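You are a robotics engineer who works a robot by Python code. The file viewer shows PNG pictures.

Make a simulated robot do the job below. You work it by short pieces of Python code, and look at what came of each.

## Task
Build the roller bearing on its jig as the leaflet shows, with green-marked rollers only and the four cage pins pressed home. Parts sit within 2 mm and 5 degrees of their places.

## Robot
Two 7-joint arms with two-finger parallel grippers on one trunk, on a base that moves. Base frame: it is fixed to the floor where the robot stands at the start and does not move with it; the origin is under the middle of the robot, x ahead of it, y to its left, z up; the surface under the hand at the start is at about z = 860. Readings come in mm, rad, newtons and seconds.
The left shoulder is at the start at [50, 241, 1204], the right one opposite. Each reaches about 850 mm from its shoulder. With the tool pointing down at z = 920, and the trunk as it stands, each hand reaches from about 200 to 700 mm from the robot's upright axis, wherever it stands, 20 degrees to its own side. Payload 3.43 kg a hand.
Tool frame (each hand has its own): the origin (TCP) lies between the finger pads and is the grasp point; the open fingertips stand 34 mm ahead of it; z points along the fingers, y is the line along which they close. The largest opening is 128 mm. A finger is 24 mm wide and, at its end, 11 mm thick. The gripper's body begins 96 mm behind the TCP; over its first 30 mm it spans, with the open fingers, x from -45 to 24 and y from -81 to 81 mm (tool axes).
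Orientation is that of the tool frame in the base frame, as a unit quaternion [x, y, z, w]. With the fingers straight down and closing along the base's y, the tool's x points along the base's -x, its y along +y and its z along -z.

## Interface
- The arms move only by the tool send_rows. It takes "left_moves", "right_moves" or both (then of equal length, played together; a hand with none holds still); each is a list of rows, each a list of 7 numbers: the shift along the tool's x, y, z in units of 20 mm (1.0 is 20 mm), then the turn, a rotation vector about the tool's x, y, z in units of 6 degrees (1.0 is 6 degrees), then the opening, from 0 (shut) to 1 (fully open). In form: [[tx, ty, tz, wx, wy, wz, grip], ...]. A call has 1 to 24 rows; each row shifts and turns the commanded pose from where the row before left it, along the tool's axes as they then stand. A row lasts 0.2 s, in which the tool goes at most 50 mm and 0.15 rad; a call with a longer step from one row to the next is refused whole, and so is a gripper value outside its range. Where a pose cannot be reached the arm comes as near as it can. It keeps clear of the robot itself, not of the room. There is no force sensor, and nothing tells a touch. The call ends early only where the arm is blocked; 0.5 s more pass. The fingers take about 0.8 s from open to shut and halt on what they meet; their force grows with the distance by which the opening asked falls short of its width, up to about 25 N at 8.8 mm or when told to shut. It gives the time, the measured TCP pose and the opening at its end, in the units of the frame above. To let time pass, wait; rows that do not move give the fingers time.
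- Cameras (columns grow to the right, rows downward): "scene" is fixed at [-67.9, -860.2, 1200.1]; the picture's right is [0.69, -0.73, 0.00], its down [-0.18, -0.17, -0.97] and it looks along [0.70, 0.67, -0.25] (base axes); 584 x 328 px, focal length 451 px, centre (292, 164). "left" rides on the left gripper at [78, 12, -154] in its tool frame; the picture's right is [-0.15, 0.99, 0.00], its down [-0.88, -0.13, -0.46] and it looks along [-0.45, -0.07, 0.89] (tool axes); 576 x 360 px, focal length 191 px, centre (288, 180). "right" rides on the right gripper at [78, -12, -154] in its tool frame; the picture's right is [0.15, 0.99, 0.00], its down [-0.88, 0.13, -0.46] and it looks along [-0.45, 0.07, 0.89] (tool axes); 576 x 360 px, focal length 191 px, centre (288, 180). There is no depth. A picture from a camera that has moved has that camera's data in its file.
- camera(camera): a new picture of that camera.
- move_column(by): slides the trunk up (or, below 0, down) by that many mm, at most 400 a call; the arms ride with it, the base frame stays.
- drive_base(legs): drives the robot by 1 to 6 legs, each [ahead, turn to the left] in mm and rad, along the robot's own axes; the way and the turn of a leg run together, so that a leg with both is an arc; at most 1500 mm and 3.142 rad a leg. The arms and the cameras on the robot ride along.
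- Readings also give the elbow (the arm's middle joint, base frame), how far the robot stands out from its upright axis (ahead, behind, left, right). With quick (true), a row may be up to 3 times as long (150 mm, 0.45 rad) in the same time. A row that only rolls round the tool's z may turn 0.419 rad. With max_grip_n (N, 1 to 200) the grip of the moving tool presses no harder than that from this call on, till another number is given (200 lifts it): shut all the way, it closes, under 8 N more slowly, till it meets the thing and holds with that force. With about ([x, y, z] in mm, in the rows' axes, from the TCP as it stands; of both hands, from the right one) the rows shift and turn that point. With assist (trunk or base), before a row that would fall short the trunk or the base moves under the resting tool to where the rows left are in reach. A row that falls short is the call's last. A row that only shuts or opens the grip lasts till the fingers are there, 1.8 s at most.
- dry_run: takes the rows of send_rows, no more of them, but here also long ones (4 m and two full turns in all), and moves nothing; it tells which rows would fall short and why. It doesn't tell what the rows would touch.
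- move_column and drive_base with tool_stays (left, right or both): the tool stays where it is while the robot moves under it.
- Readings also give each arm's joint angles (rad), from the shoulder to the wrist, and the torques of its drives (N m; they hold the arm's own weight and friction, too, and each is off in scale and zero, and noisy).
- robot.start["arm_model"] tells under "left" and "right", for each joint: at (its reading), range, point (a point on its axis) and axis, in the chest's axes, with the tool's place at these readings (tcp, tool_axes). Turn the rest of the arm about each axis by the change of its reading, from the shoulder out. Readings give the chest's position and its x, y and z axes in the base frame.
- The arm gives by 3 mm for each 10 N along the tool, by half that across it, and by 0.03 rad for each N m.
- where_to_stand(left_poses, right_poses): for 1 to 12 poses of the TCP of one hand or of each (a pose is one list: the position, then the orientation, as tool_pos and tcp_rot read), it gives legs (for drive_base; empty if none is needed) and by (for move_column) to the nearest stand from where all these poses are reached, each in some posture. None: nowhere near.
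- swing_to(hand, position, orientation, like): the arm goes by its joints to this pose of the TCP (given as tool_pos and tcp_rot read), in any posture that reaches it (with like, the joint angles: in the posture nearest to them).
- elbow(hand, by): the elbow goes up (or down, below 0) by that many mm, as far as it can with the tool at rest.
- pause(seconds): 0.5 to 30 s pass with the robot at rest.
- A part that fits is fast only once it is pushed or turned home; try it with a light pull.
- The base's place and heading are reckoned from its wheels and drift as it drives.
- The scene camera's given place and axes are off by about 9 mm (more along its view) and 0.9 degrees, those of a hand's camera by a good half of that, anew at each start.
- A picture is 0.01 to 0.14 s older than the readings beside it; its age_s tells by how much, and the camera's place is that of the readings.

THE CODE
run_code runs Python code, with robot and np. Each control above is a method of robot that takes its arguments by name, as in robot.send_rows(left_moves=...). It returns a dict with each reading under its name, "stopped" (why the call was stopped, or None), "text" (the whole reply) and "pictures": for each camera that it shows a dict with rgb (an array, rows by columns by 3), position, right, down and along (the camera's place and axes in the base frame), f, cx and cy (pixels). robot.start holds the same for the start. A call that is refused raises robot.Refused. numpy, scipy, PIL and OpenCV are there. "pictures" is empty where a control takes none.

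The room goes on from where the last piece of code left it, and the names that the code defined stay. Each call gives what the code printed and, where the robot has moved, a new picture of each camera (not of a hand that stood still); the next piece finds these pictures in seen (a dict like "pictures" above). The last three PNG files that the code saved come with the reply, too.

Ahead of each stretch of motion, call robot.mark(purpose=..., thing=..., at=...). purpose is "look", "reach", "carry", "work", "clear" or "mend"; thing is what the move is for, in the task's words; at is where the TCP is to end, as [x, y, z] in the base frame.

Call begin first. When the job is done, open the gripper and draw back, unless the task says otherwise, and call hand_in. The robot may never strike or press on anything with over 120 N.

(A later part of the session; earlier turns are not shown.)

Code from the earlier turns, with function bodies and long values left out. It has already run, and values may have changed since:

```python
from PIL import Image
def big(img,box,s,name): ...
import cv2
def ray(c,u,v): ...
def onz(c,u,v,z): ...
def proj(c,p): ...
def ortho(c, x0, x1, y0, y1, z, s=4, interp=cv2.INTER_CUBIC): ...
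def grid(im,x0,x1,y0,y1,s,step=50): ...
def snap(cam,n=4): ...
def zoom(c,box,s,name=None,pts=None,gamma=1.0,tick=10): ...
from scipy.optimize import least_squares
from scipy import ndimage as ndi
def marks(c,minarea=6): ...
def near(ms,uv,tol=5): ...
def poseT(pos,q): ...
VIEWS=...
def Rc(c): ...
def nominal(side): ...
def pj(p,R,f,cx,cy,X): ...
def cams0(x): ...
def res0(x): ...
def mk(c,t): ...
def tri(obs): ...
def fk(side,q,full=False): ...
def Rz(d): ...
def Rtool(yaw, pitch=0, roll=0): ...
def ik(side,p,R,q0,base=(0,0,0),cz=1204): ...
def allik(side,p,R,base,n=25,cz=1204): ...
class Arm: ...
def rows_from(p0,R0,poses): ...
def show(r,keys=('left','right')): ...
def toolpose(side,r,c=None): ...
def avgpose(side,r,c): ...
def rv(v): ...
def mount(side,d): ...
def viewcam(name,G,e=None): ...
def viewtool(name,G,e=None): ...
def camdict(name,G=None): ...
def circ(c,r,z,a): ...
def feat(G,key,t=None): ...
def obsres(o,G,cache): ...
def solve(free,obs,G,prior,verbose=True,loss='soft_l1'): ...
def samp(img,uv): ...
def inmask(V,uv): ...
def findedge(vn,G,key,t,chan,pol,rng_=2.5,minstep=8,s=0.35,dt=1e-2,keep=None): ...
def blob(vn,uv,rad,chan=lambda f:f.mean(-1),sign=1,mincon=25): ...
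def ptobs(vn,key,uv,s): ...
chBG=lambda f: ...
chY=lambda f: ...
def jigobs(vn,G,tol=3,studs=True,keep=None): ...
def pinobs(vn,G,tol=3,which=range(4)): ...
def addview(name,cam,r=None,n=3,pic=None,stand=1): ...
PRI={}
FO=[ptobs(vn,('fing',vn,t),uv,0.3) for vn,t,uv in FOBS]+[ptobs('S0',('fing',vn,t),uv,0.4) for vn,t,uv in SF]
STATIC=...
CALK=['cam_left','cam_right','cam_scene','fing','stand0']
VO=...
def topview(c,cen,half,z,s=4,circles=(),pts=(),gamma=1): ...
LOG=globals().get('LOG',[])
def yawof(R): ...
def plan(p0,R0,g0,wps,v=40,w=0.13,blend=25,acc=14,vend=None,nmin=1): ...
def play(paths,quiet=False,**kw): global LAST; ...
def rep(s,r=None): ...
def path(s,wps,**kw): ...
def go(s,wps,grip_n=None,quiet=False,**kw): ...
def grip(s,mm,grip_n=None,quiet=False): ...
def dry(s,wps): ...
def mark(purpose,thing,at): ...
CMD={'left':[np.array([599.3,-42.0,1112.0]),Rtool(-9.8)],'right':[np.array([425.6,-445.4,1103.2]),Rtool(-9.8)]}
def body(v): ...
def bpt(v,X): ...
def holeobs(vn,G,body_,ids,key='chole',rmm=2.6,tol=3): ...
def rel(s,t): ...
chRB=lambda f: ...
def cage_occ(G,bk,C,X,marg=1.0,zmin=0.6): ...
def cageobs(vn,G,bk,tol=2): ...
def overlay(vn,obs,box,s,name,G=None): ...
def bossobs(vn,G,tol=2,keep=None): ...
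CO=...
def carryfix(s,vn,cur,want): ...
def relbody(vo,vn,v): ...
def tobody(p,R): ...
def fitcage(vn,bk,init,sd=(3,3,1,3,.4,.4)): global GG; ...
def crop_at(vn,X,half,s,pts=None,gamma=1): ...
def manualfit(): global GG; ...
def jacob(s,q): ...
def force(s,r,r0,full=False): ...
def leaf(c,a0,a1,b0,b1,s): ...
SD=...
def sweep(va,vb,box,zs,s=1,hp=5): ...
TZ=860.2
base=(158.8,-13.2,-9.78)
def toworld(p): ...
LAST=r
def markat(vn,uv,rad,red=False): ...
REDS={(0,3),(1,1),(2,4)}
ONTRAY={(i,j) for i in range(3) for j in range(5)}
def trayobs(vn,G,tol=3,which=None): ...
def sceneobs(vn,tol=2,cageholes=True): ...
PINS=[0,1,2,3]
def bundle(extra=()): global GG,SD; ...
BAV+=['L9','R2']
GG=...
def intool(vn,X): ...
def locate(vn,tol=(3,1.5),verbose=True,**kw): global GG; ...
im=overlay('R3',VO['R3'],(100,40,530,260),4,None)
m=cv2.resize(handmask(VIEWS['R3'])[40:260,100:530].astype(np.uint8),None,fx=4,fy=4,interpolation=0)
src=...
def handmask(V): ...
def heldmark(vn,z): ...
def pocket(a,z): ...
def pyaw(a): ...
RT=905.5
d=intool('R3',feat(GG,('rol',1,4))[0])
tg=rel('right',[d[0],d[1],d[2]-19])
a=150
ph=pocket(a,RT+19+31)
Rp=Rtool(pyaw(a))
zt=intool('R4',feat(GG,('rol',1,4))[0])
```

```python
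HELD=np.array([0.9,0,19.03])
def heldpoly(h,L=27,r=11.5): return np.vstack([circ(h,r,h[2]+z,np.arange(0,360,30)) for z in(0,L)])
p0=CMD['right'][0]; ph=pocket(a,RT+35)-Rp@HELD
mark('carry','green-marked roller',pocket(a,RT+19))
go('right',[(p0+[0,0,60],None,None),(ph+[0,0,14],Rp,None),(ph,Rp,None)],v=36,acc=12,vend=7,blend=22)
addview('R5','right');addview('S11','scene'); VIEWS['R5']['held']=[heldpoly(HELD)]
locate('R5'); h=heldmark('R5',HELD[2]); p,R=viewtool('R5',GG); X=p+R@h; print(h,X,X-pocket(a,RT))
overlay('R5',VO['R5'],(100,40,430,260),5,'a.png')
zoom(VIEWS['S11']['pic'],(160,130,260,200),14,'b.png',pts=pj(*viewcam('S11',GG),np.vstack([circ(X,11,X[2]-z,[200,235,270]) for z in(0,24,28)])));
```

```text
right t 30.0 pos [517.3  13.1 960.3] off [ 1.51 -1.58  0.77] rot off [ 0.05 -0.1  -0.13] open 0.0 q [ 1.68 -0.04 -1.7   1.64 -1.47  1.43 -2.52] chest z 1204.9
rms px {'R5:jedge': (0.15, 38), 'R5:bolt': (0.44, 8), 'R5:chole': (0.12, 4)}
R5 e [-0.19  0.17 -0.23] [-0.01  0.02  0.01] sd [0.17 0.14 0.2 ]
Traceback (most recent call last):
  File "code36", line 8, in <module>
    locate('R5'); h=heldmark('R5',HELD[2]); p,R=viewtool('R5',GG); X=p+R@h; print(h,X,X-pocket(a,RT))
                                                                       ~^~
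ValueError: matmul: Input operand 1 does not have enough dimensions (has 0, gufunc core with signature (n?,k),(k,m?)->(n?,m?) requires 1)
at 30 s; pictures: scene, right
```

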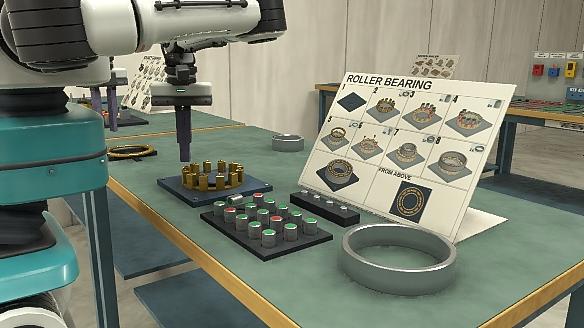

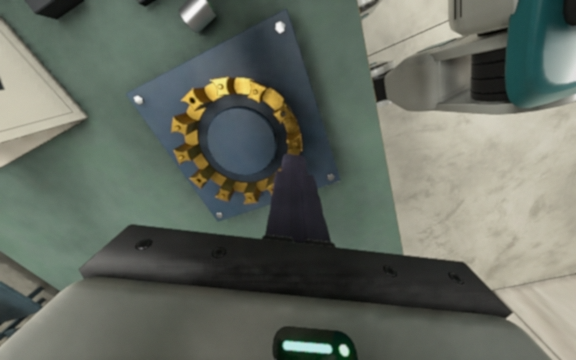

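```python
zoom(VIEWS['S11']['pic'],(180,170,340,265),10,'a.png');zoom(VIEWS['R5']['pic'],(100,0,300,100),8,'b.png')
print(LAST['text'])
print(force('right',VIEWS['R4']['read'],VIEWS['R3']['read']))
zoom(VIEWS['R4']['pic'],(250,125,340,215),10,'c.png',gamma=.7);
```

```text
clock: 30.0
left_tool_pos: [513.5, 397.9, 974.3]
left_tcp_rot: [0.673, 0.74, 0.001, 0.001]
left_opening: 29.1
left_joint angles: [2.094, 1.857, -1.976, 2.168, 1.508, -1.731, -0.97]
left_joint torques: [3.04, -4.25, 4.82, 0.56, 0.06, -0.04, -0.01]
left_elbow: [245.7, 523.8, 1166.1]
right_tool_pos: [517.3, 13.1, 960.3]
right_tcp_rot: [-0.425, 0.905, 0.0, 0.001]
right_opening: 0.0
right_joint angles: [1.679, -0.038, -1.7, 1.642, -1.473, 1.431, -2.524]
right_joint torques: [12.4, -0.06, 3.6, -0.77, -0.16, -0.15, 0.01]
right_elbow: [476.3, -279.1, 1236.4]
right joints allow a turn about the tool's z of: [5.76, -0.349]
trunk travel left (down, up): [-375.0, 26.0]
robot x, y, heading: [160.8, -13.2, -0.17]
stands out: [417.0, 280.0, 604.0, 294.0]
chest position: [159.0, -12.9, 1204.9]
chest axes: [[0.9853, -0.1707, 0.0], [0.1707, 0.9853, 0.0001], [0.0, -0.0001, 1.0]]
[-0.76 -0.53  0.53  0.11 -0.21 -0.05]
at 30 s; pictures: a.png, b.png, c.png
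```

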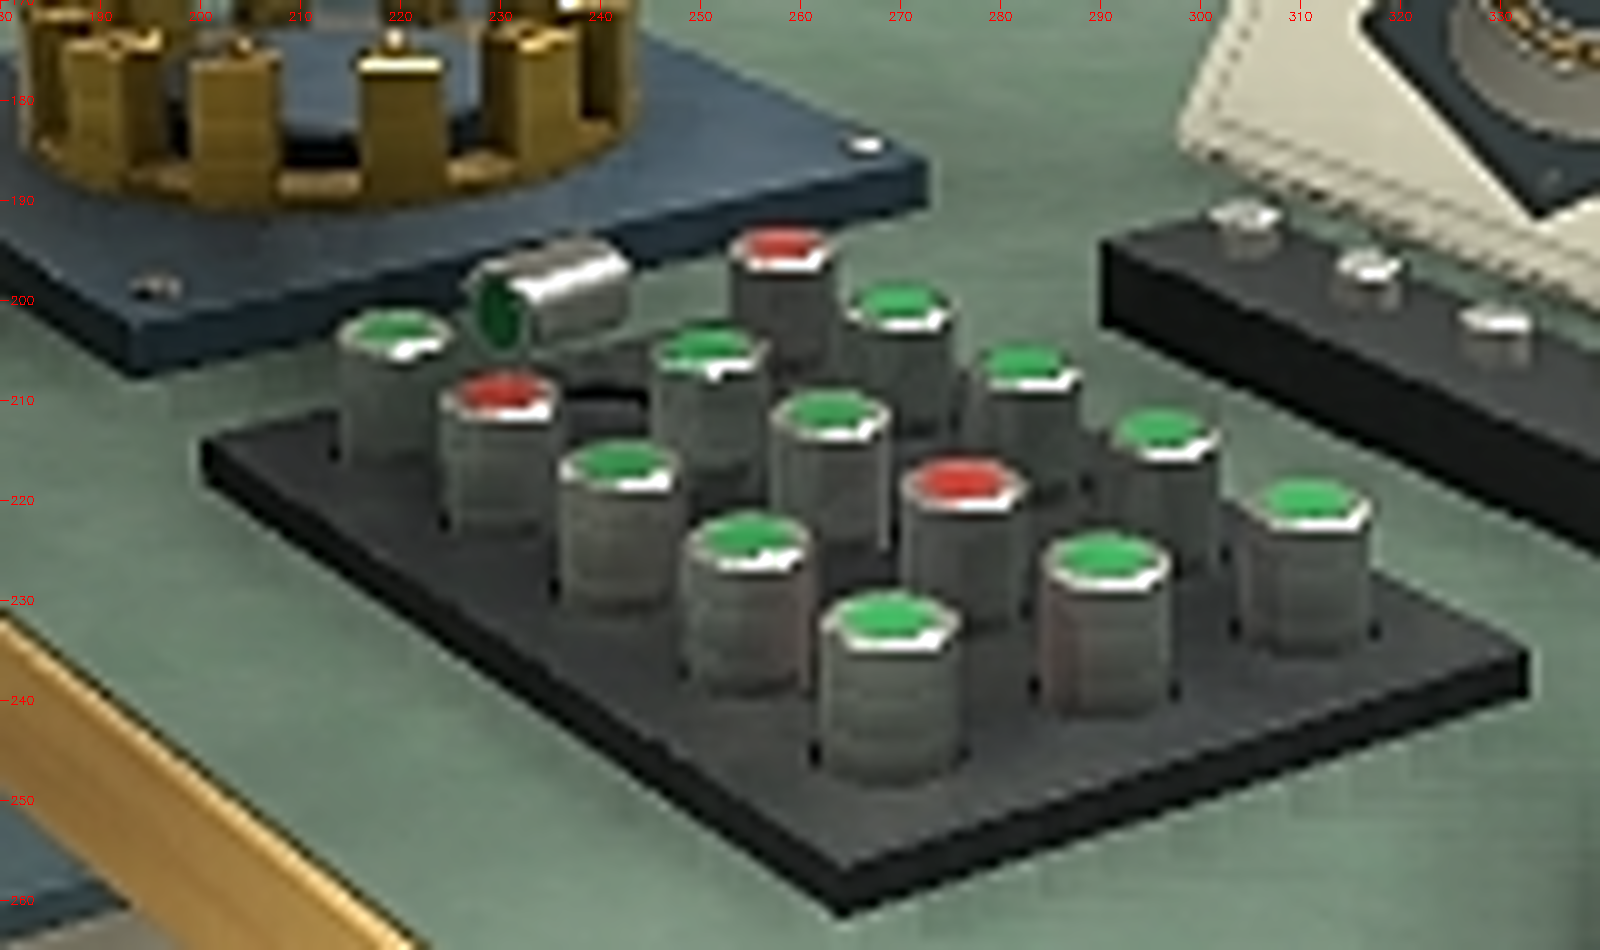

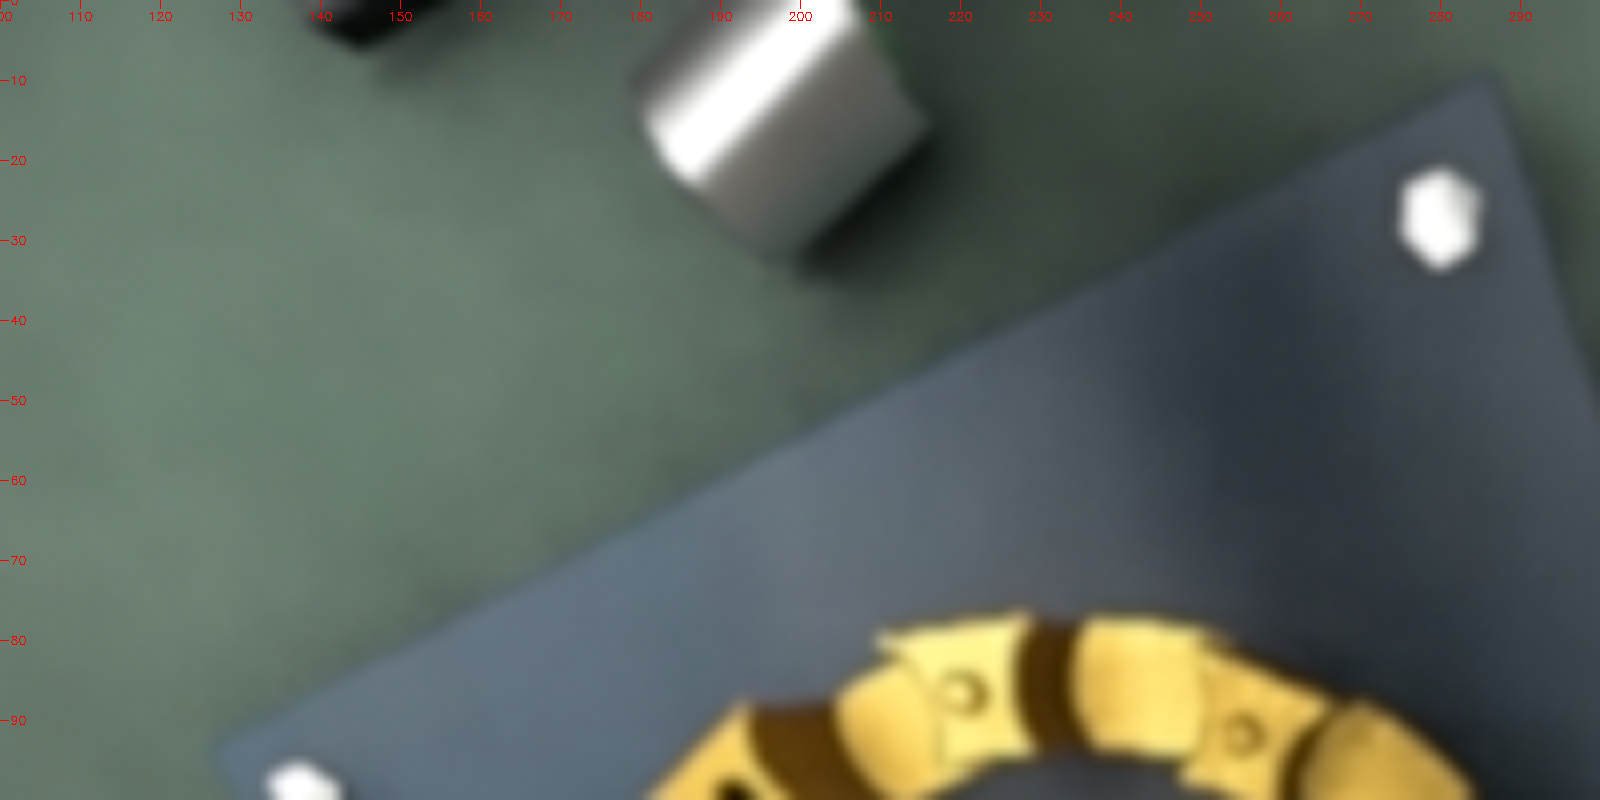

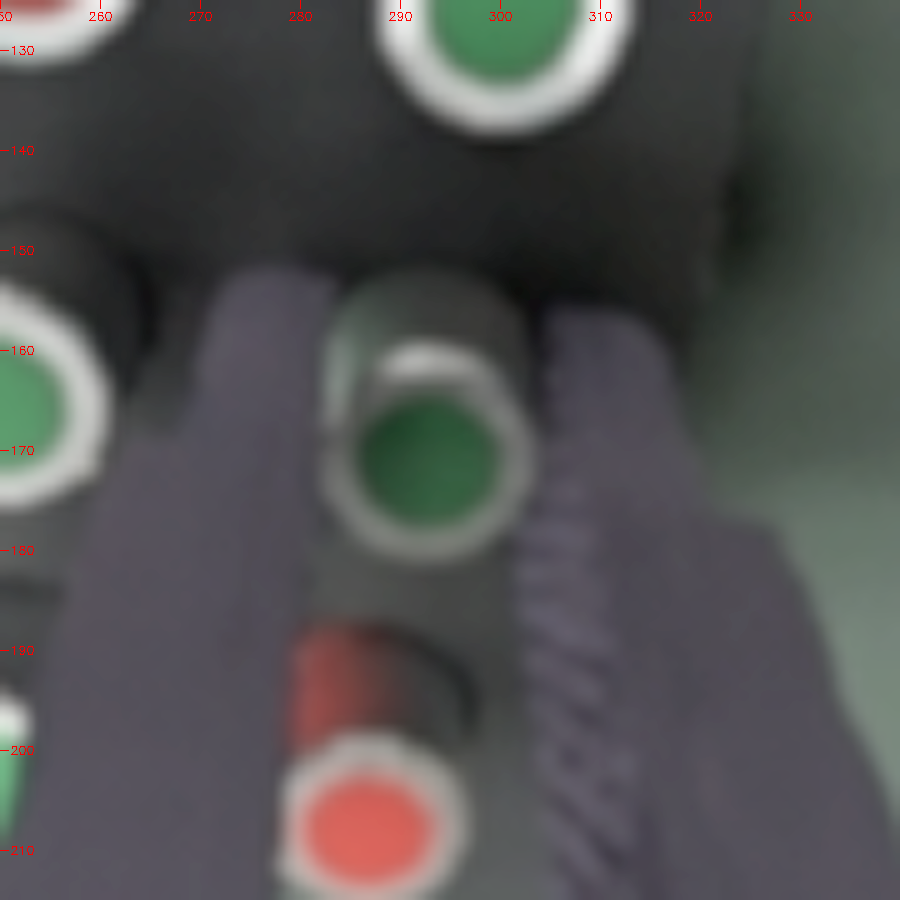

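```python
cS=camdict('S11');c5=camdict('R5');c4=camdict('R3')
gm=markat('S11',(230,201.5),5);print(gm,onz(cS,*gm,TZ+11))
print('tray corners',[np.round(onz(c4,u,v,869.5),1).tolist() for u,v in((330.5,94.5),(106.5,60))],np.round(onz(camdict('R2'),302.7,191,869.5),1))
def cylpts(c,ang,L=26,r=11):
    ax=Rz(ang)[:,0];sd=Rz(ang)[:,1];t=np.radians(np.arange(0,360,20))
    return np.vstack([np.r_[c,TZ+r]+ax*k*L/2+r*(np.cos(t)[:,None]*sd+np.sin(t)[:,None]*[0,0,1]) for k in(-1,1)])
# silhouette points
silR=[(178.5,10),(184,2),(181.5,17),(188,24.5),(197,32.5),(204,28.5),(211,21.5),(216,15.5),(211.5,8),(206.5,0.5)]
silS=[(226.3,199),(228,195.7),(235,194),(240,193.5),(243,197),(242.5,201.5),(236,204),(231,205.8),(227.3,203)]
def sd_hull(uv,pts):
    h=cv2.convexHull(uv.astype(np.float32)); return [-cv2.pointPolygonTest(h,(float(a),float(b)),True) for a,b in pts]
def f(x):
    X=cylpts(x[:2],x[2],x[3],10.8); g=np.r_[x[:2],TZ+11]-Rz(x[2])[:,0]*x[3]/2
    return np.r_[sd_hull(proj(c5,X),silR),np.array(sd_hull(proj(cS,X),silS))*2,(proj(cS,g)-gm)*3]
s=least_squares(f,[500,-150,-10,26],diff_step=1e-3);print(s.x,s.fun);FR=s.x
X=cylpts(FR[:2],FR[2],FR[3])
a_=zoom(VIEWS['R5']['pic'],(165,0,235,45),12,pts=proj(c5,X));b_=zoom(VIEWS['S11']['pic'],(217,188,252,210),24,pts=proj(cS,X))
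Image.fromarray(np.vstack([a_,b_])).save('a.png')
J=GG['jig'];print('roller in jig frame',Rz(J[2]).T@np.r_[FR[:2]-J[:2],0],'tray edge',Rz(J[2]).T@(onz(c4,330.5,94.5,869.5)-np.r_[J[:2],0]),Rz(J[2]).T@(onz(camdict('R2'),302.7,191,869.5)-np.r_[J[:2],0]),'r24',Rz(J[2]).T@np.r_[GG['r24']-J[:2],0],'r04',Rz(J[2]).T@np.r_[GG['r04']-J[:2],0])
```

```text
[229.88 201.63] [ 509.69 -153.84  871.2 ]
tray corners [[427.7, -163.9, 869.5], [390.4, -383.1, 869.5]] [ 567.9 -188.4  869.5]
[ 524.85 -151.62   -2.17   26.  ] [-0.11  1.45  0.19 -0.87 -0.36  0.96 -0.06 -0.   -0.61 -0.89  1.03  1.22  0.83  0.44  1.08 -0.3  -1.48 -0.69  0.25 -0.05 -1.68]
roller in jig frame [ -18.24 -129.37    0.  ] tray edge [-111.91 -157.98  869.5 ] [  30.44 -158.29  869.5 ] r24 [   3.76 -185.47    0.  ] r04 [ -84.11 -185.54    0.  ]
at 30 s; pictures: a.png
```

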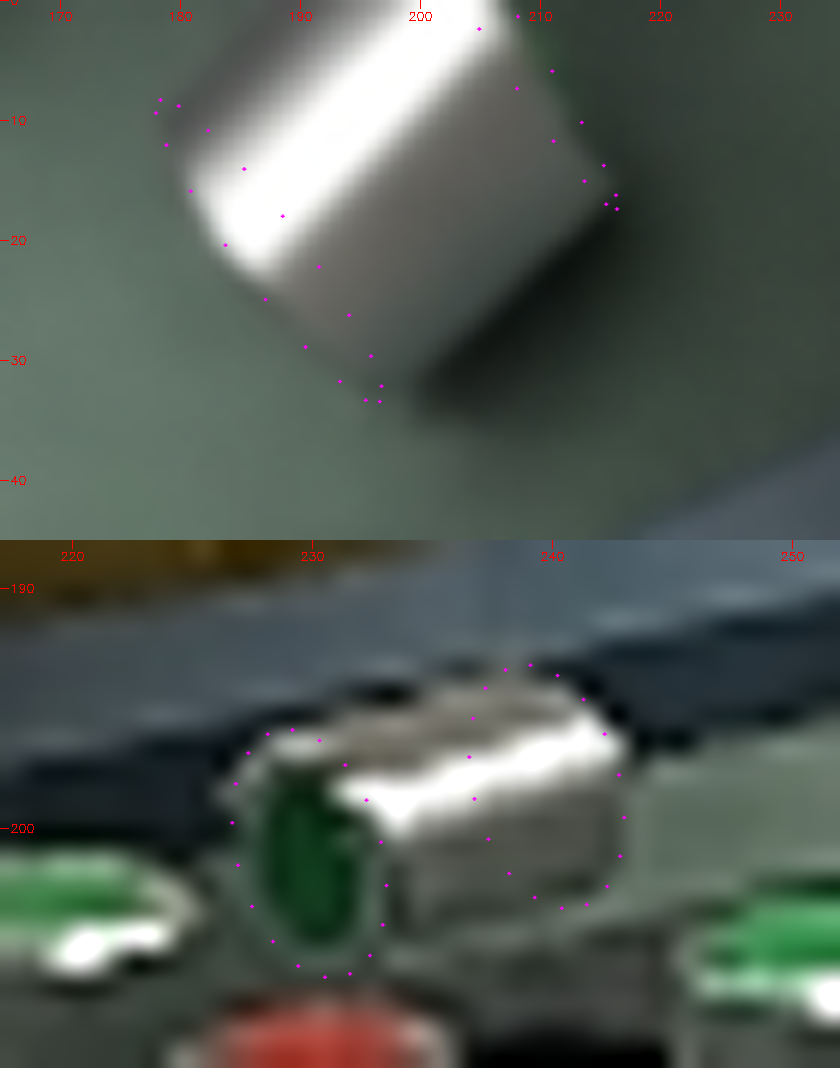

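```python
_plan0=plan
def plan(p0,R0,g0,wps,**kw):
    ps=_plan0(p0,R0,g0,wps,**kw)
    # the opening changes in one step, at the start of the leg that asks for it
    vals=[g0]+[w[2]/128. for w in wps if w[2] is not None]; out=[];cur=0
    for p,R,g in ps:
        while cur<len(vals)-1 and abs(g-vals[cur])>1e-9 and (min(vals[cur],vals[cur+1])-1e-9<=g<=max(vals[cur],vals[cur+1])+1e-9 or True):
            cur+=1
            if cur<len(vals)-1 and min(vals[cur-1],vals[cur])-1e-9<=g<=max(vals[cur-1],vals[cur])+1e-9: break
        out.append((p,R,vals[cur]))
    return out
def plan(p0,R0,g0,wps,**kw):
    idx=_plan0(p0,R0,0.,[(p,R,128.*(i+1)/len(wps)) for i,(p,R,g) in enumerate(wps)],**kw)
    gs=[];g=g0
    for w in wps: g=g if w[2] is None else w[2]/128.; gs.append(g)
    return [(p,R,gs[min(len(wps)-1,int(np.ceil(u*len(wps)-1e-6))-1)]) for p,R,u in idx]
TH=40; Rk=Rtool(-6,TH); u=Rz(FR[2])[:,0]
corner=np.r_[FR[:2],TZ+2.5]-9*u
pk=corner-Rk@np.array([12,0,34.]); print(pk)
stand=np.array([503.5,-147.5,TZ+13]); rc=np.r_[FR[:2],TZ+11]
Rs=Rtool(-99,TH-90); ps_=stand-Rs@(Rk.T@(rc-pk)); print(ps_,Rs@Rk.T@(-u))
print(dry('right',[(pk+[0,0,70],Rk,31),(pk,None,None),(pk+[0,0,70],None,None),(ps_+[0,0,70],Rs,None),(ps_,None,None),(ps_+[0,0,50],None,None),((503,-147,950),Rtool(-99),None),((503,-147,902),None,None)]))
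q=np.array(LAST['right_joint angles'])
for p,R in((pk,Rk),(ps_+[0,0,70],Rs),(ps_,Rs)):
    q,e=ik('right',p,R,q,base);print(q,e,[toworld(x).round() for x in fk('right',q,True)[2][3:6:2]])
```

```text
[ 503.26 -149.96  896.46]
[ 498.95 -172.35  894.84] [-0.07  0.01  1.  ]
every row is in reach
[ 1.25  0.47 -1.87  2.4  -2.75  1.74 -1.24] 0.0016997839566142605 [array([ 411., -427., 1109.]), array([ 352., -134., 1077.])]
[ 1.03  1.14 -1.26  2.14 -1.23  0.86 -0.87] 0.0012004286448035612 [array([ 247., -551., 1134.]), array([ 471., -351., 1117.])]
[ 0.9   1.09 -1.33  2.04 -1.28  0.76 -1.01] 0.00018465205975881033 [array([ 248., -544., 1109.]), array([ 471., -351., 1047.])]
at 30 s; pictures: scene
```

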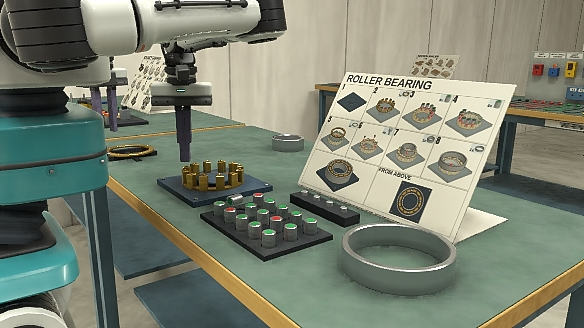

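```python
mark('mend','green-marked roller',pk)
go('right',[(pk+[0,0,62],Rk,31),(pk+[0,0,26],Rk,None)],v=36,acc=12,vend=7)
addview('R6','right');addview('S12','scene'); locate('R6')
c=camdict('R6'); X=cylpts(FR[:2],FR[2],FR[3])
zoom(VIEWS['R6']['pic'],(240,110,350,210),10,'a.png',pts=proj(c,X),gamma=.75)
```

```text
right t 33.2 pos [ 503.6 -150.9  922.4] off [ 0.34 -0.94 -0.06] rot off [-0.06 -0.06  0.12] open 31.0 q [ 1.64  0.35 -2.08  2.45 -2.52  1.6  -0.97] chest z 1201.1
rms px {'R6:jedge': (0.22, 69), 'R6:bolt': (0.76, 4), 'R6:rol': (0.18, 24)}
R6 e [ 0.72 -0.76 -0.13] [-0.04  0.05  0.08] sd [0.06 0.07 0.06]
at 33 s; pictures: scene, right, a.png
```

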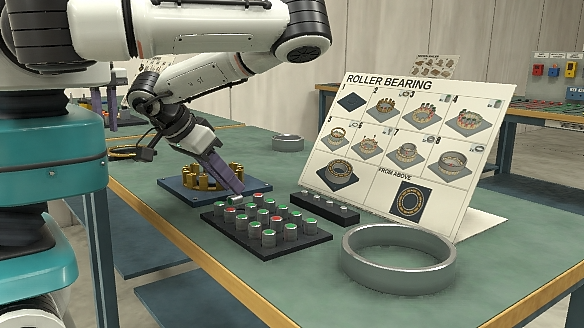

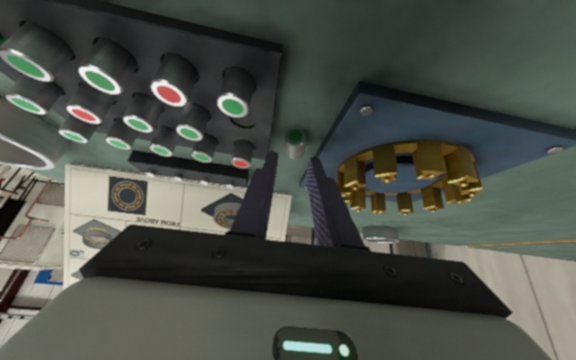

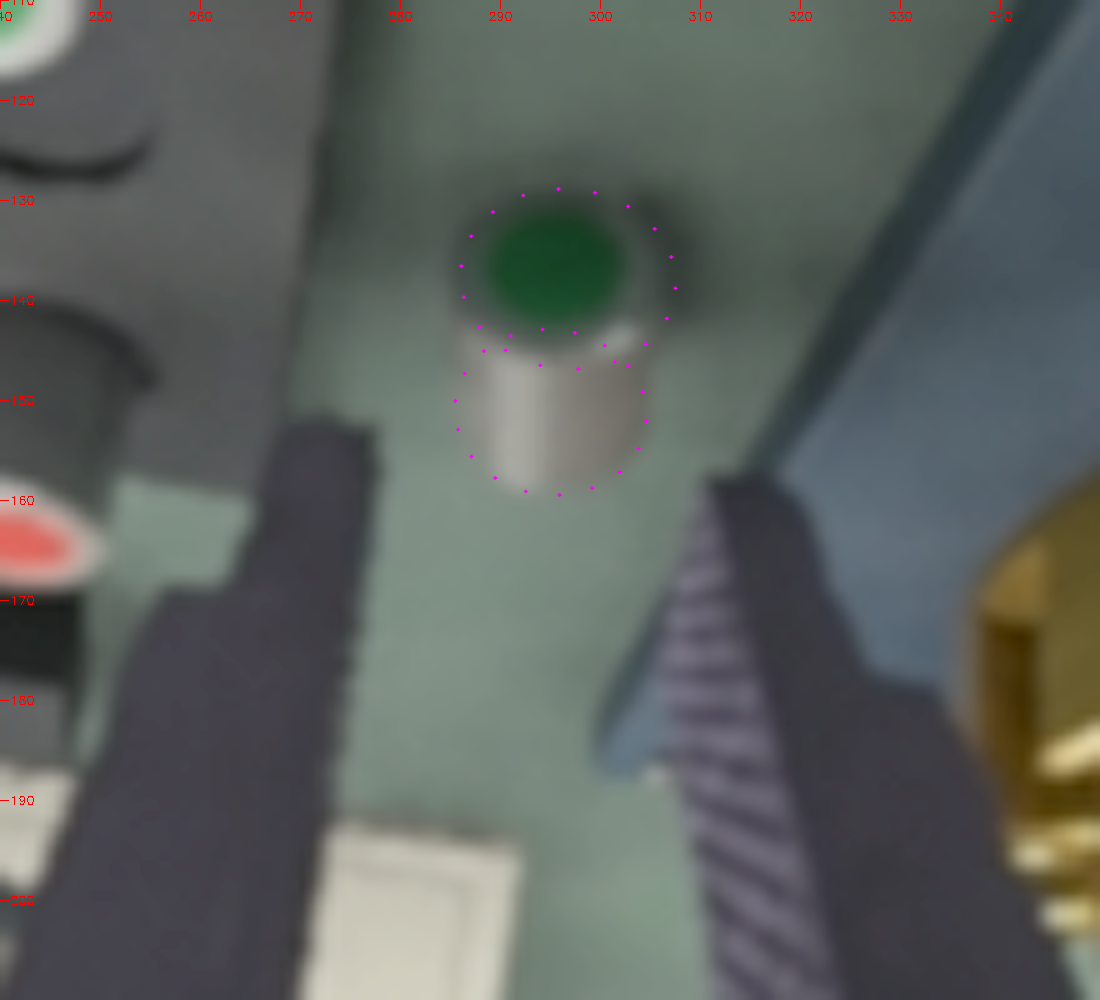

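```python
g6=markat('R6',(295.5,136.6),10); ge,e=tri([(camdict('R6'),g6),(camdict('S12'),markat('S12',(230,201.5),5))]); print(g6,ge,e,onz(camdict('R6'),*g6,TZ+11))
ge=(ge+onz(camdict('R6'),*g6,TZ+11))/2; u=Rz(-2)[:,0]
corner=np.r_[ge[:2],TZ+2.5]+4.5*u; want=corner-Rk@np.array([12,0,34.]); p,R=viewtool('R6',GG)
print(want,p,'corner in jig frame',Rz(J[2]).T@(corner-np.r_[J[:2],0]))
tg=CMD['right'][0]+(want-p)
go('right',[(tg,None,None)],v=10,acc=6,vend=4)
print(force('right',LAST,VIEWS['R6']['read']))
grip('right',17)
addview('R7','right');addview('S13','scene'); locate('R7')
def markray(vn,uv0,rad=10):
    uv=markat(vn,uv0,rad); return uv
uv=pj(*viewcam('R7',GG),ge); print(uv,markat('R7',uv,10)); print(viewtool('R7',GG)[0],intool('R7',ge))
zoom(VIEWS['R7']['pic'],(240,110,350,210),8,'a.png',gamma=.75);
```

```text
[295.34 136.87] [ 510.87 -152.67  870.69] [array([ 0.1, -0.3]), array([ 0.1, -0.1])] [ 510.63 -152.69  871.2 ]
[ 502.66 -151.51  896.46] [ 504.46 -150.58  922.53] corner in jig frame [ -27.5 -132.2  862.7]
right t 34.4 pos [ 502.4 -149.8  896.7] off [0.95 1.09 0.31] rot off [ 0.05 -0.07  0.16] open 30.9 q [ 1.58  0.34 -2.14  2.41 -2.6   1.59 -0.94] chest z 1201.2
[2.63 0.93 2.21 0.14 0.56 0.14]
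right t 35.2 pos [ 501.2 -150.   895.5] off [-0.25  0.89 -0.89] rot off [-0.03 -0.17  0.02] open 21.3 q [ 1.58  0.33 -2.15  2.41 -2.61  1.59 -0.94] chest z 1201.1
rms px {'R7:jedge': (0.29, 59), 'R7:rol': (0.24, 18)}
R7 e [ 0.9  -0.44 -0.43] [-0.06  0.07  0.08] sd [0.08 0.08 0.06]
[292.49 160.65] [294.09 160.77]
[ 502.77 -150.13  895.66] [ 9.66 -1.71 24.18]
at 35 s; pictures: scene, right, a.png
```

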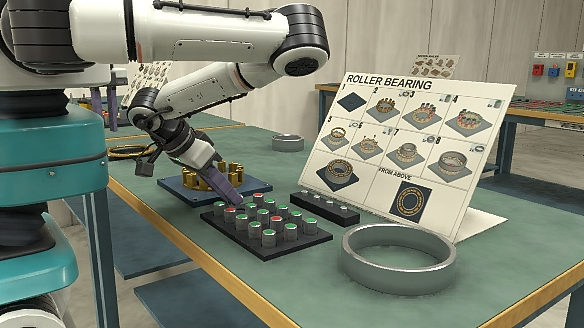

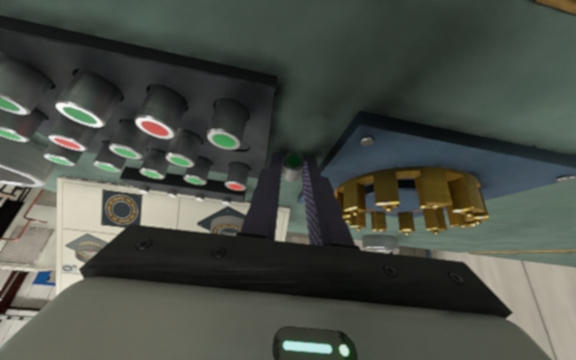

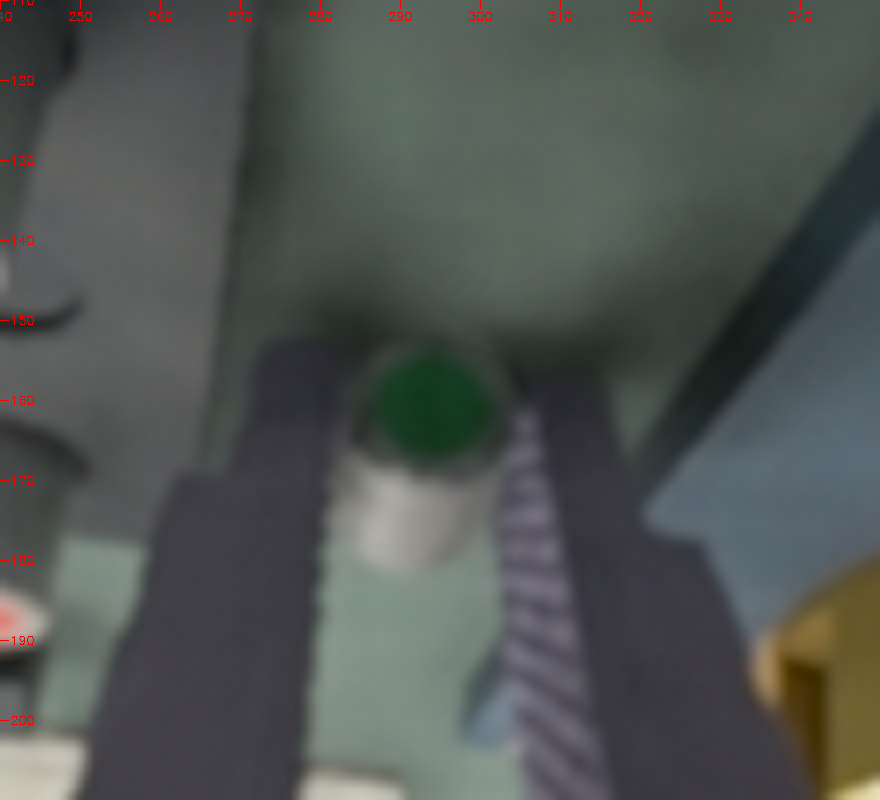

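```python
p0=CMD['right'][0]
go('right',[(p0+[0,0,6],None,None)],v=4,acc=3)
for i in range(3):
    addview('T','right',n=1); print(markat('T',(294,161),10),LAST['right_opening'],LAST['clock'])
    if i<2: LAST=robot.pause(seconds=0.8)
addview('R8','right');zoom(VIEWS['R8']['pic'],(240,110,350,210),8,'a.png',gamma=.75);
```

```text
right t 36.0 pos [ 500.7 -151.2  901.5] off [-0.75 -0.31 -0.89] rot off [-0.06 -0.06  0.12] open 21.3 q [ 1.59  0.34 -2.13  2.42 -2.59  1.59 -0.95] chest z 1201.1
[294.16 160.93] 21.3 36.0
[294.16 160.95] 21.3 36.8
[294.15 160.91] 21.3 37.6
at 38 s; pictures: scene, right, a.png
```

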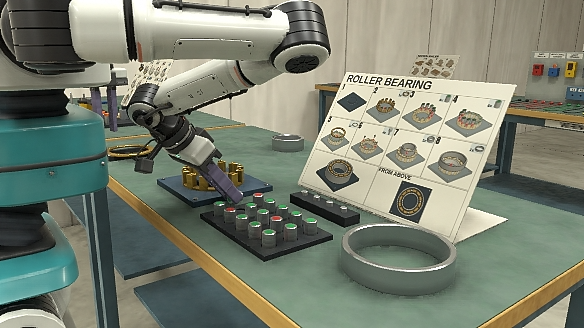

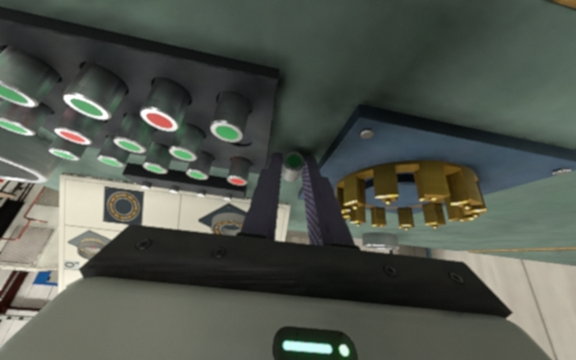

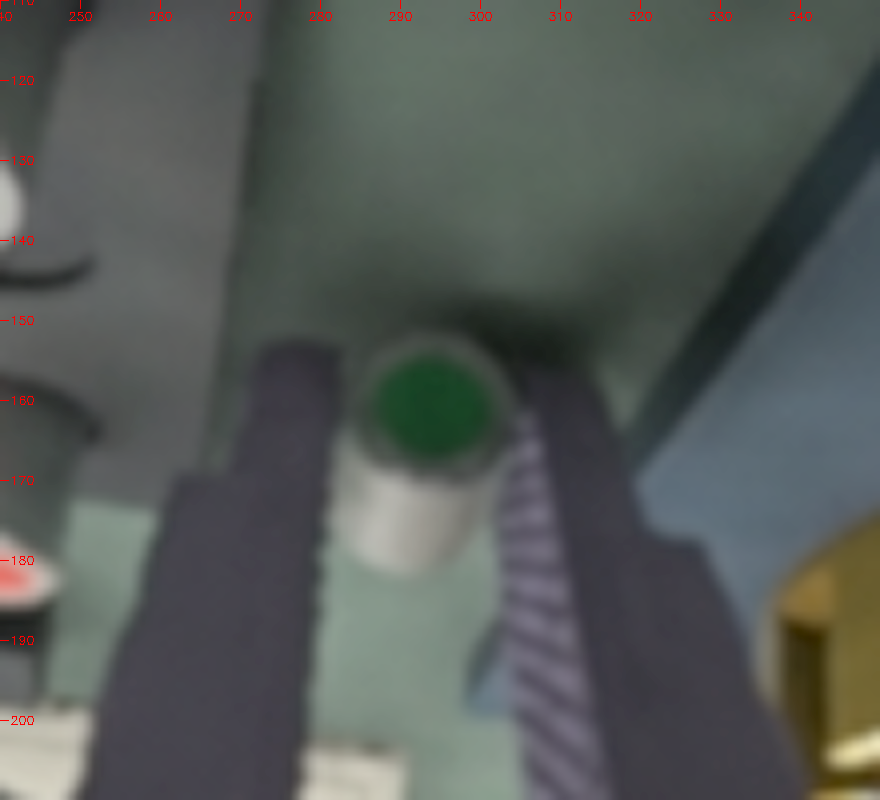

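```python
hc=np.array([-0.3,0,32.5])
c0=CMD['right'][0]+Rk@hc; wps=[(CMD['right'][0]+[0,0,22],None,None)]
for k in(.15,.3,.5,.7,.85,1):
    R=Rtool(-6-93*k,40-90*k); c=np.r_[c0[:2]+(stand[:2]-c0[:2])*k,908]; wps.append((c-R@hc,R,None))
wps.append((stand+[0,0,6]-Rs@hc,Rs,None))
print(dry('right',wps))
go('right',wps,v=24,w=0.12,acc=8,vend=5,blend=10)
addview('R9','right');addview('S14','scene'); locate('R9')
p,R=viewtool('R9',GG); print(markat('R9',(294,161),10),p+R@hc,R@np.array([np.cos(np.radians(40)),0,-np.sin(np.radians(40))]))
zoom(VIEWS['R9']['pic'],(240,110,350,210),8,'a.png',gamma=.75);zoom(VIEWS['S14']['pic'],(200,165,290,225),14,'b.png');
```

```text
every row is in reach
right t 42.6 pos [ 500.6 -171.2  899.9] off [ 0.96  0.7  -0.42] rot off [ 0.1  -0.14  0.26] open 16.8 q [ 1.02  1.1  -1.45  2.04 -1.23  0.73 -1.03] chest z 1205.3
rms px {'R9:jedge': (0.24, 68), 'R9:bolt': (0.16, 4), 'R9:rol': (0.17, 2), 'R9:chole': (0.15, 4)}
R9 e [-0.08 -1.53 -0.25] [ 0.03 -0.    0.04] sd [0.11 0.12 0.18]
None [ 504.26 -147.61  879.35] [-0. -0.  1.]
at 43 s; pictures: scene, right, a.png, b.png
```

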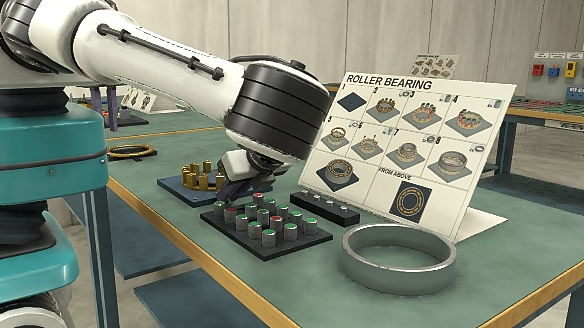

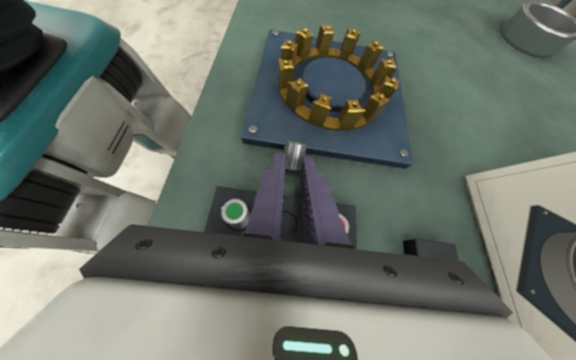

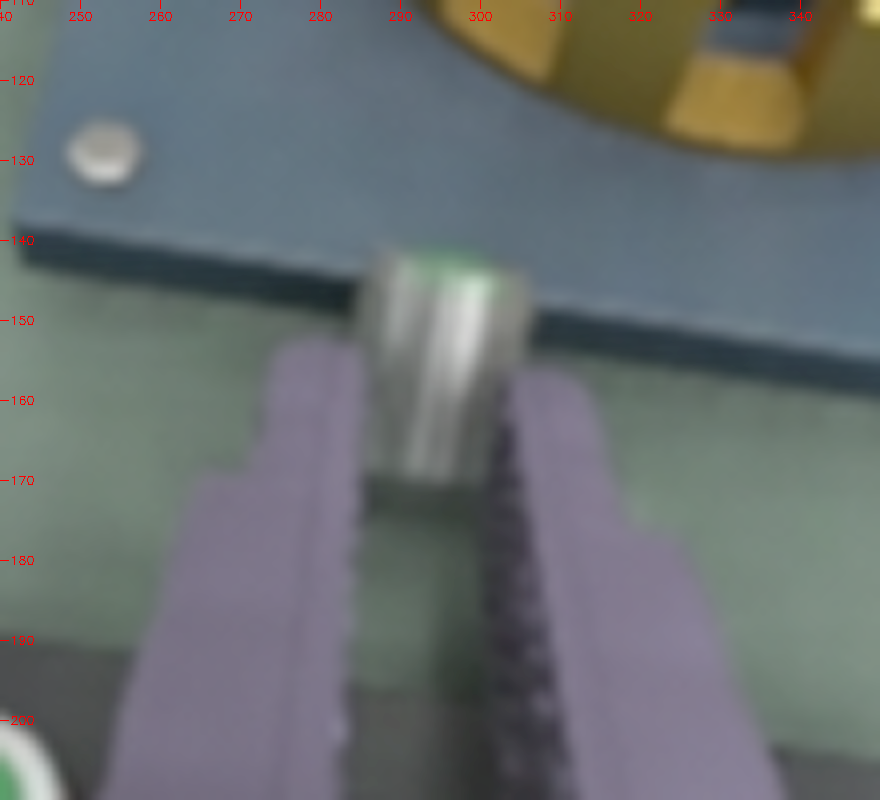

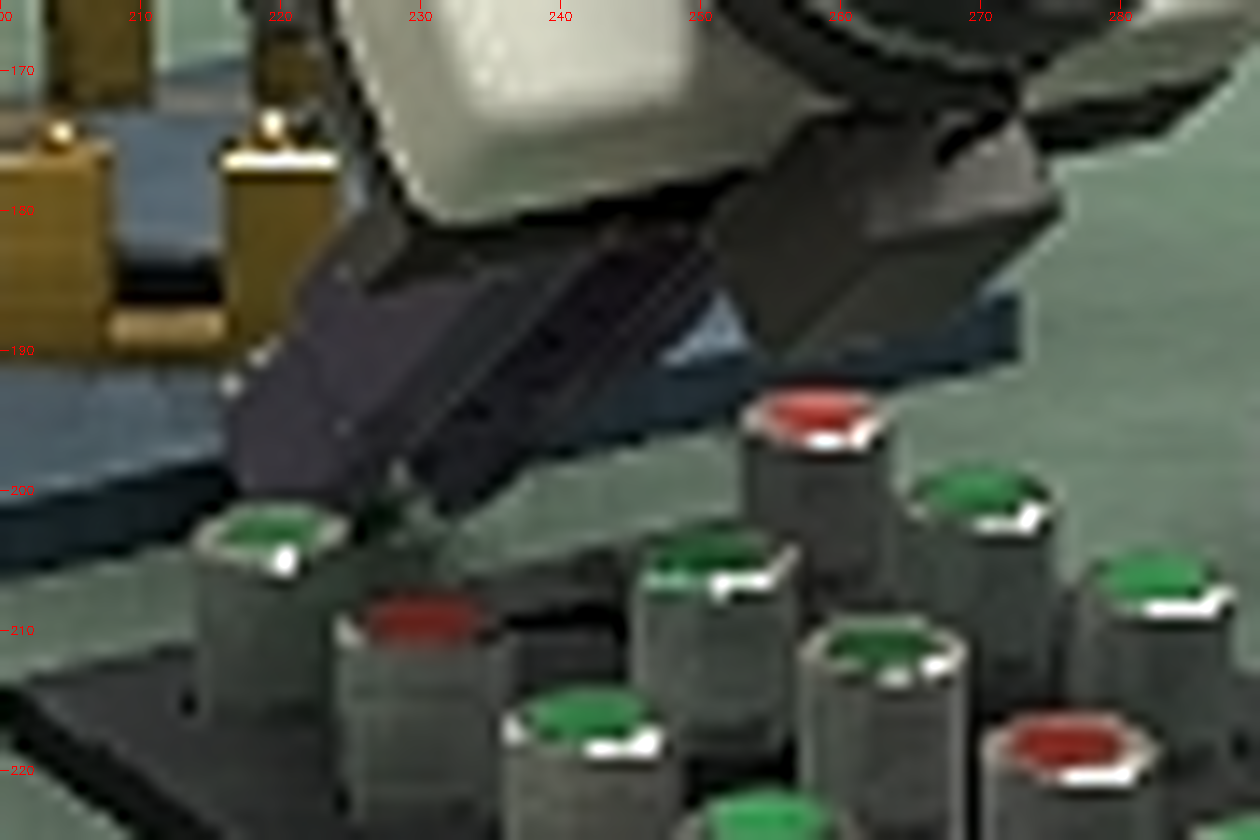

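```python
for s,p,R,r_ in LOG[-4:]: print(r_['clock'],p,round(yawof(R)),R[:,2],np.array(r_[s+'_tool_pos'])-p,r_[s+'_opening'],r_['stopped'])
print(LOG[-2][3]['text'])
c9=camdict('R9')
for u_,v_ in((296,142),(293,170),(285,148),(306,152)): print(onz(c9,u_,v_,TZ+11),onz(c9,u_,v_,TZ+22))
p,R=viewtool('R9',GG); print('tips',[p+R@np.array([x,0,34]) for x in(12,-12)])
zoom(VIEWS['R9']['pic'],(270,130,320,185),20,'a.png',gamma=.8,tick=5);
```

```text
34.4 [ 501.45 -150.89  896.39] -6 [ 0.64 -0.07 -0.77] [0.95 1.09 0.31] 30.9 None
35.2 [ 501.45 -150.89  896.39] -6 [ 0.64 -0.07 -0.77] [-0.25  0.89 -0.89] 21.3 None
36.0 [ 501.45 -150.89  902.39] -6 [ 0.64 -0.07 -0.77] [-0.75 -0.31 -0.89] 21.3 None
42.6 [ 499.64 -171.9   900.32] -99 [ 0.12  0.76 -0.64] [ 0.96  0.7  -0.42] 16.8 None
clock: 36.0
left_tool_pos: [513.5, 398.0, 974.2]
left_tcp_rot: [0.673, 0.74, 0.001, 0.001]
left_opening: 29.1
left_joint angles: [2.098, 1.855, -1.969, 2.168, 1.515, -1.74, -0.969]
left_joint torques: [3.49, -4.74, 4.92, 0.46, 0.03, 0.01, -0.01]
left_elbow: [244.4, 526.9, 1158.3]
right_tool_pos: [500.7, -151.2, 901.5]
right_tcp_rot: [0.048, 0.938, -0.018, 0.342]
right_opening: 21.3
right_joint angles: [1.59, 0.339, -2.129, 2.423, -2.587, 1.592, -0.946]
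right_joint torques: [10.86, -0.51, 2.48, 1.56, -0.74, 0.64, 0.05]
right_elbow: [446.2, -397.6, 1199.3]
right joints allow a turn about the tool's z of: [4.363, -2.269]
trunk travel left (down, up): [-375.0, 26.0]
robot x, y, heading: [160.8, -13.2, -0.17]
stands out: [415.0, 280.0, 604.0, 400.0]
chest position: [159.0, -13.4, 1201.1]
chest axes: [[0.9853, -0.1708, 0.0], [0.1708, 0.9853, 0.0], [0.0, 0.0, 1.0]]
[ 511.35 -111.92  871.2 ] [ 509.33 -119.23  882.2 ]
[ 505.68 -147.38  871.2 ] [ 504.   -152.57  882.2 ]
[ 498.3  -120.04  871.2 ] [ 497.06 -126.86  882.2 ]
[ 521.86 -125.04  871.2 ] [ 519.21 -131.56  882.2 ]
tips [array([ 505.62, -138.66,  887.81]), array([ 503.31, -153.9 ,  869.42])]
at 43 s; pictures: a.png
```

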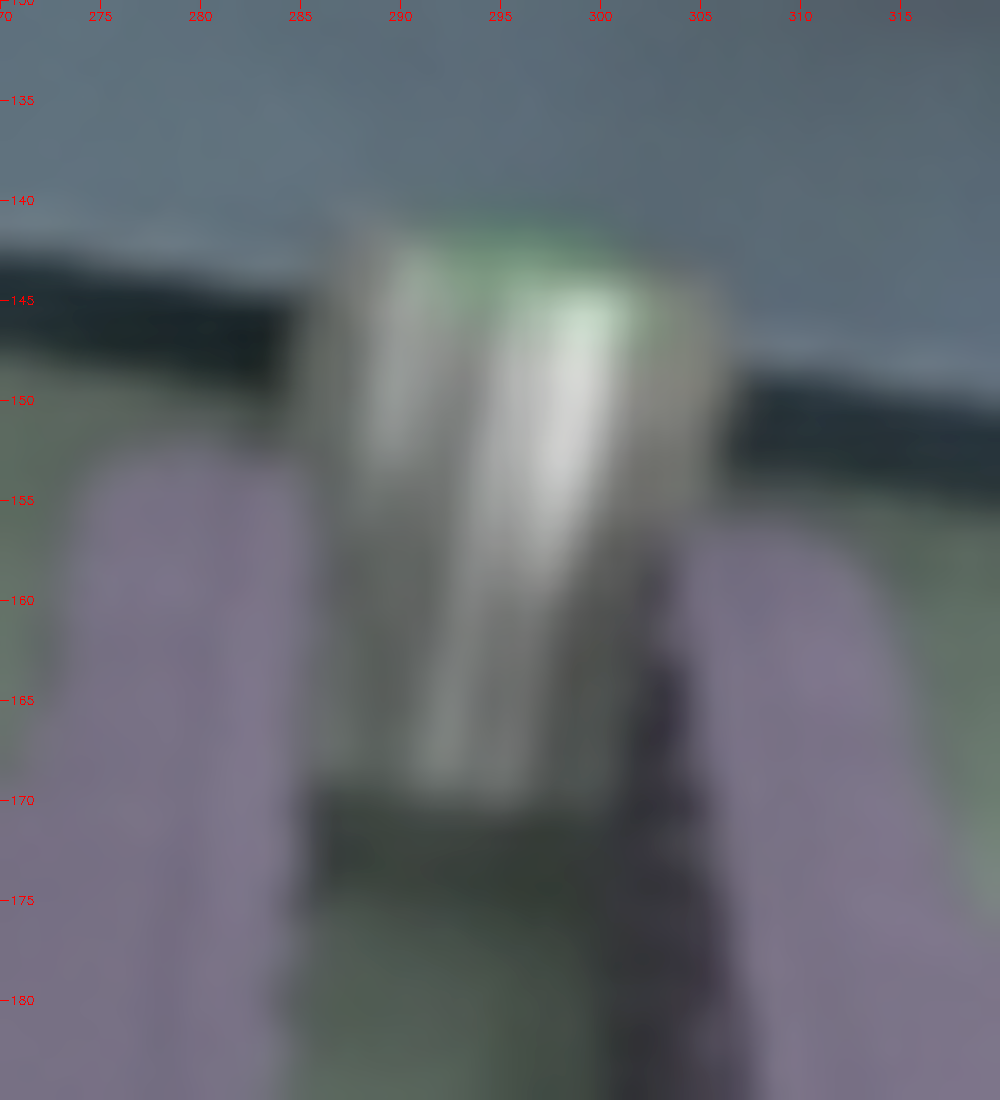

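```python
Rv=Rtool(-99.7); pr=np.r_[GG['r04'],GG['rz'][0]+42]
p1=rel('right',[0,0,-22])+[0,0,12]
mark('reach','green-marked roller',pr-[0,0,27])
go('right',[(p1,None,31),(pr+[10,8,22],Rv,None),(pr,Rv,None)],v=30,acc=10,vend=6,blend=12)
addview('R10','right');addview('S15','scene'); locate('R10'); d=intool('R10',feat(GG,('rol',0,4))[0]);print(d)
zoom(VIEWS['R10']['pic'],(240,70,400,210),7,'a.png',gamma=.75);zoom(VIEWS['S15']['pic'],(200,165,290,225),14,'b.png');
```

```text
right t 45.6 pos [ 450.4 -195.1  935.9] off [-0.01  0.7  -0.2 ] rot off [-0.01 -0.16  0.04] open 30.7 q [ 1.51  0.71 -1.62  2.28 -1.67  1.53 -0.01] chest z 1202.0
rms px {'R10:jedge': (0.08, 7), 'R10:bolt': (0.72, 4), 'R10:rol': (0.06, 10), 'R10:pin': (0.15, 4), 'R10:chole': (0.51, 2)}
R10 e [-0.24 -1.2   0.4 ] [ 0.02  0.01 -0.01] sd [0.11 0.13 0.18]
[ 0.31 -0.35 42.36]
at 46 s; pictures: scene, right, a.png, b.png
```

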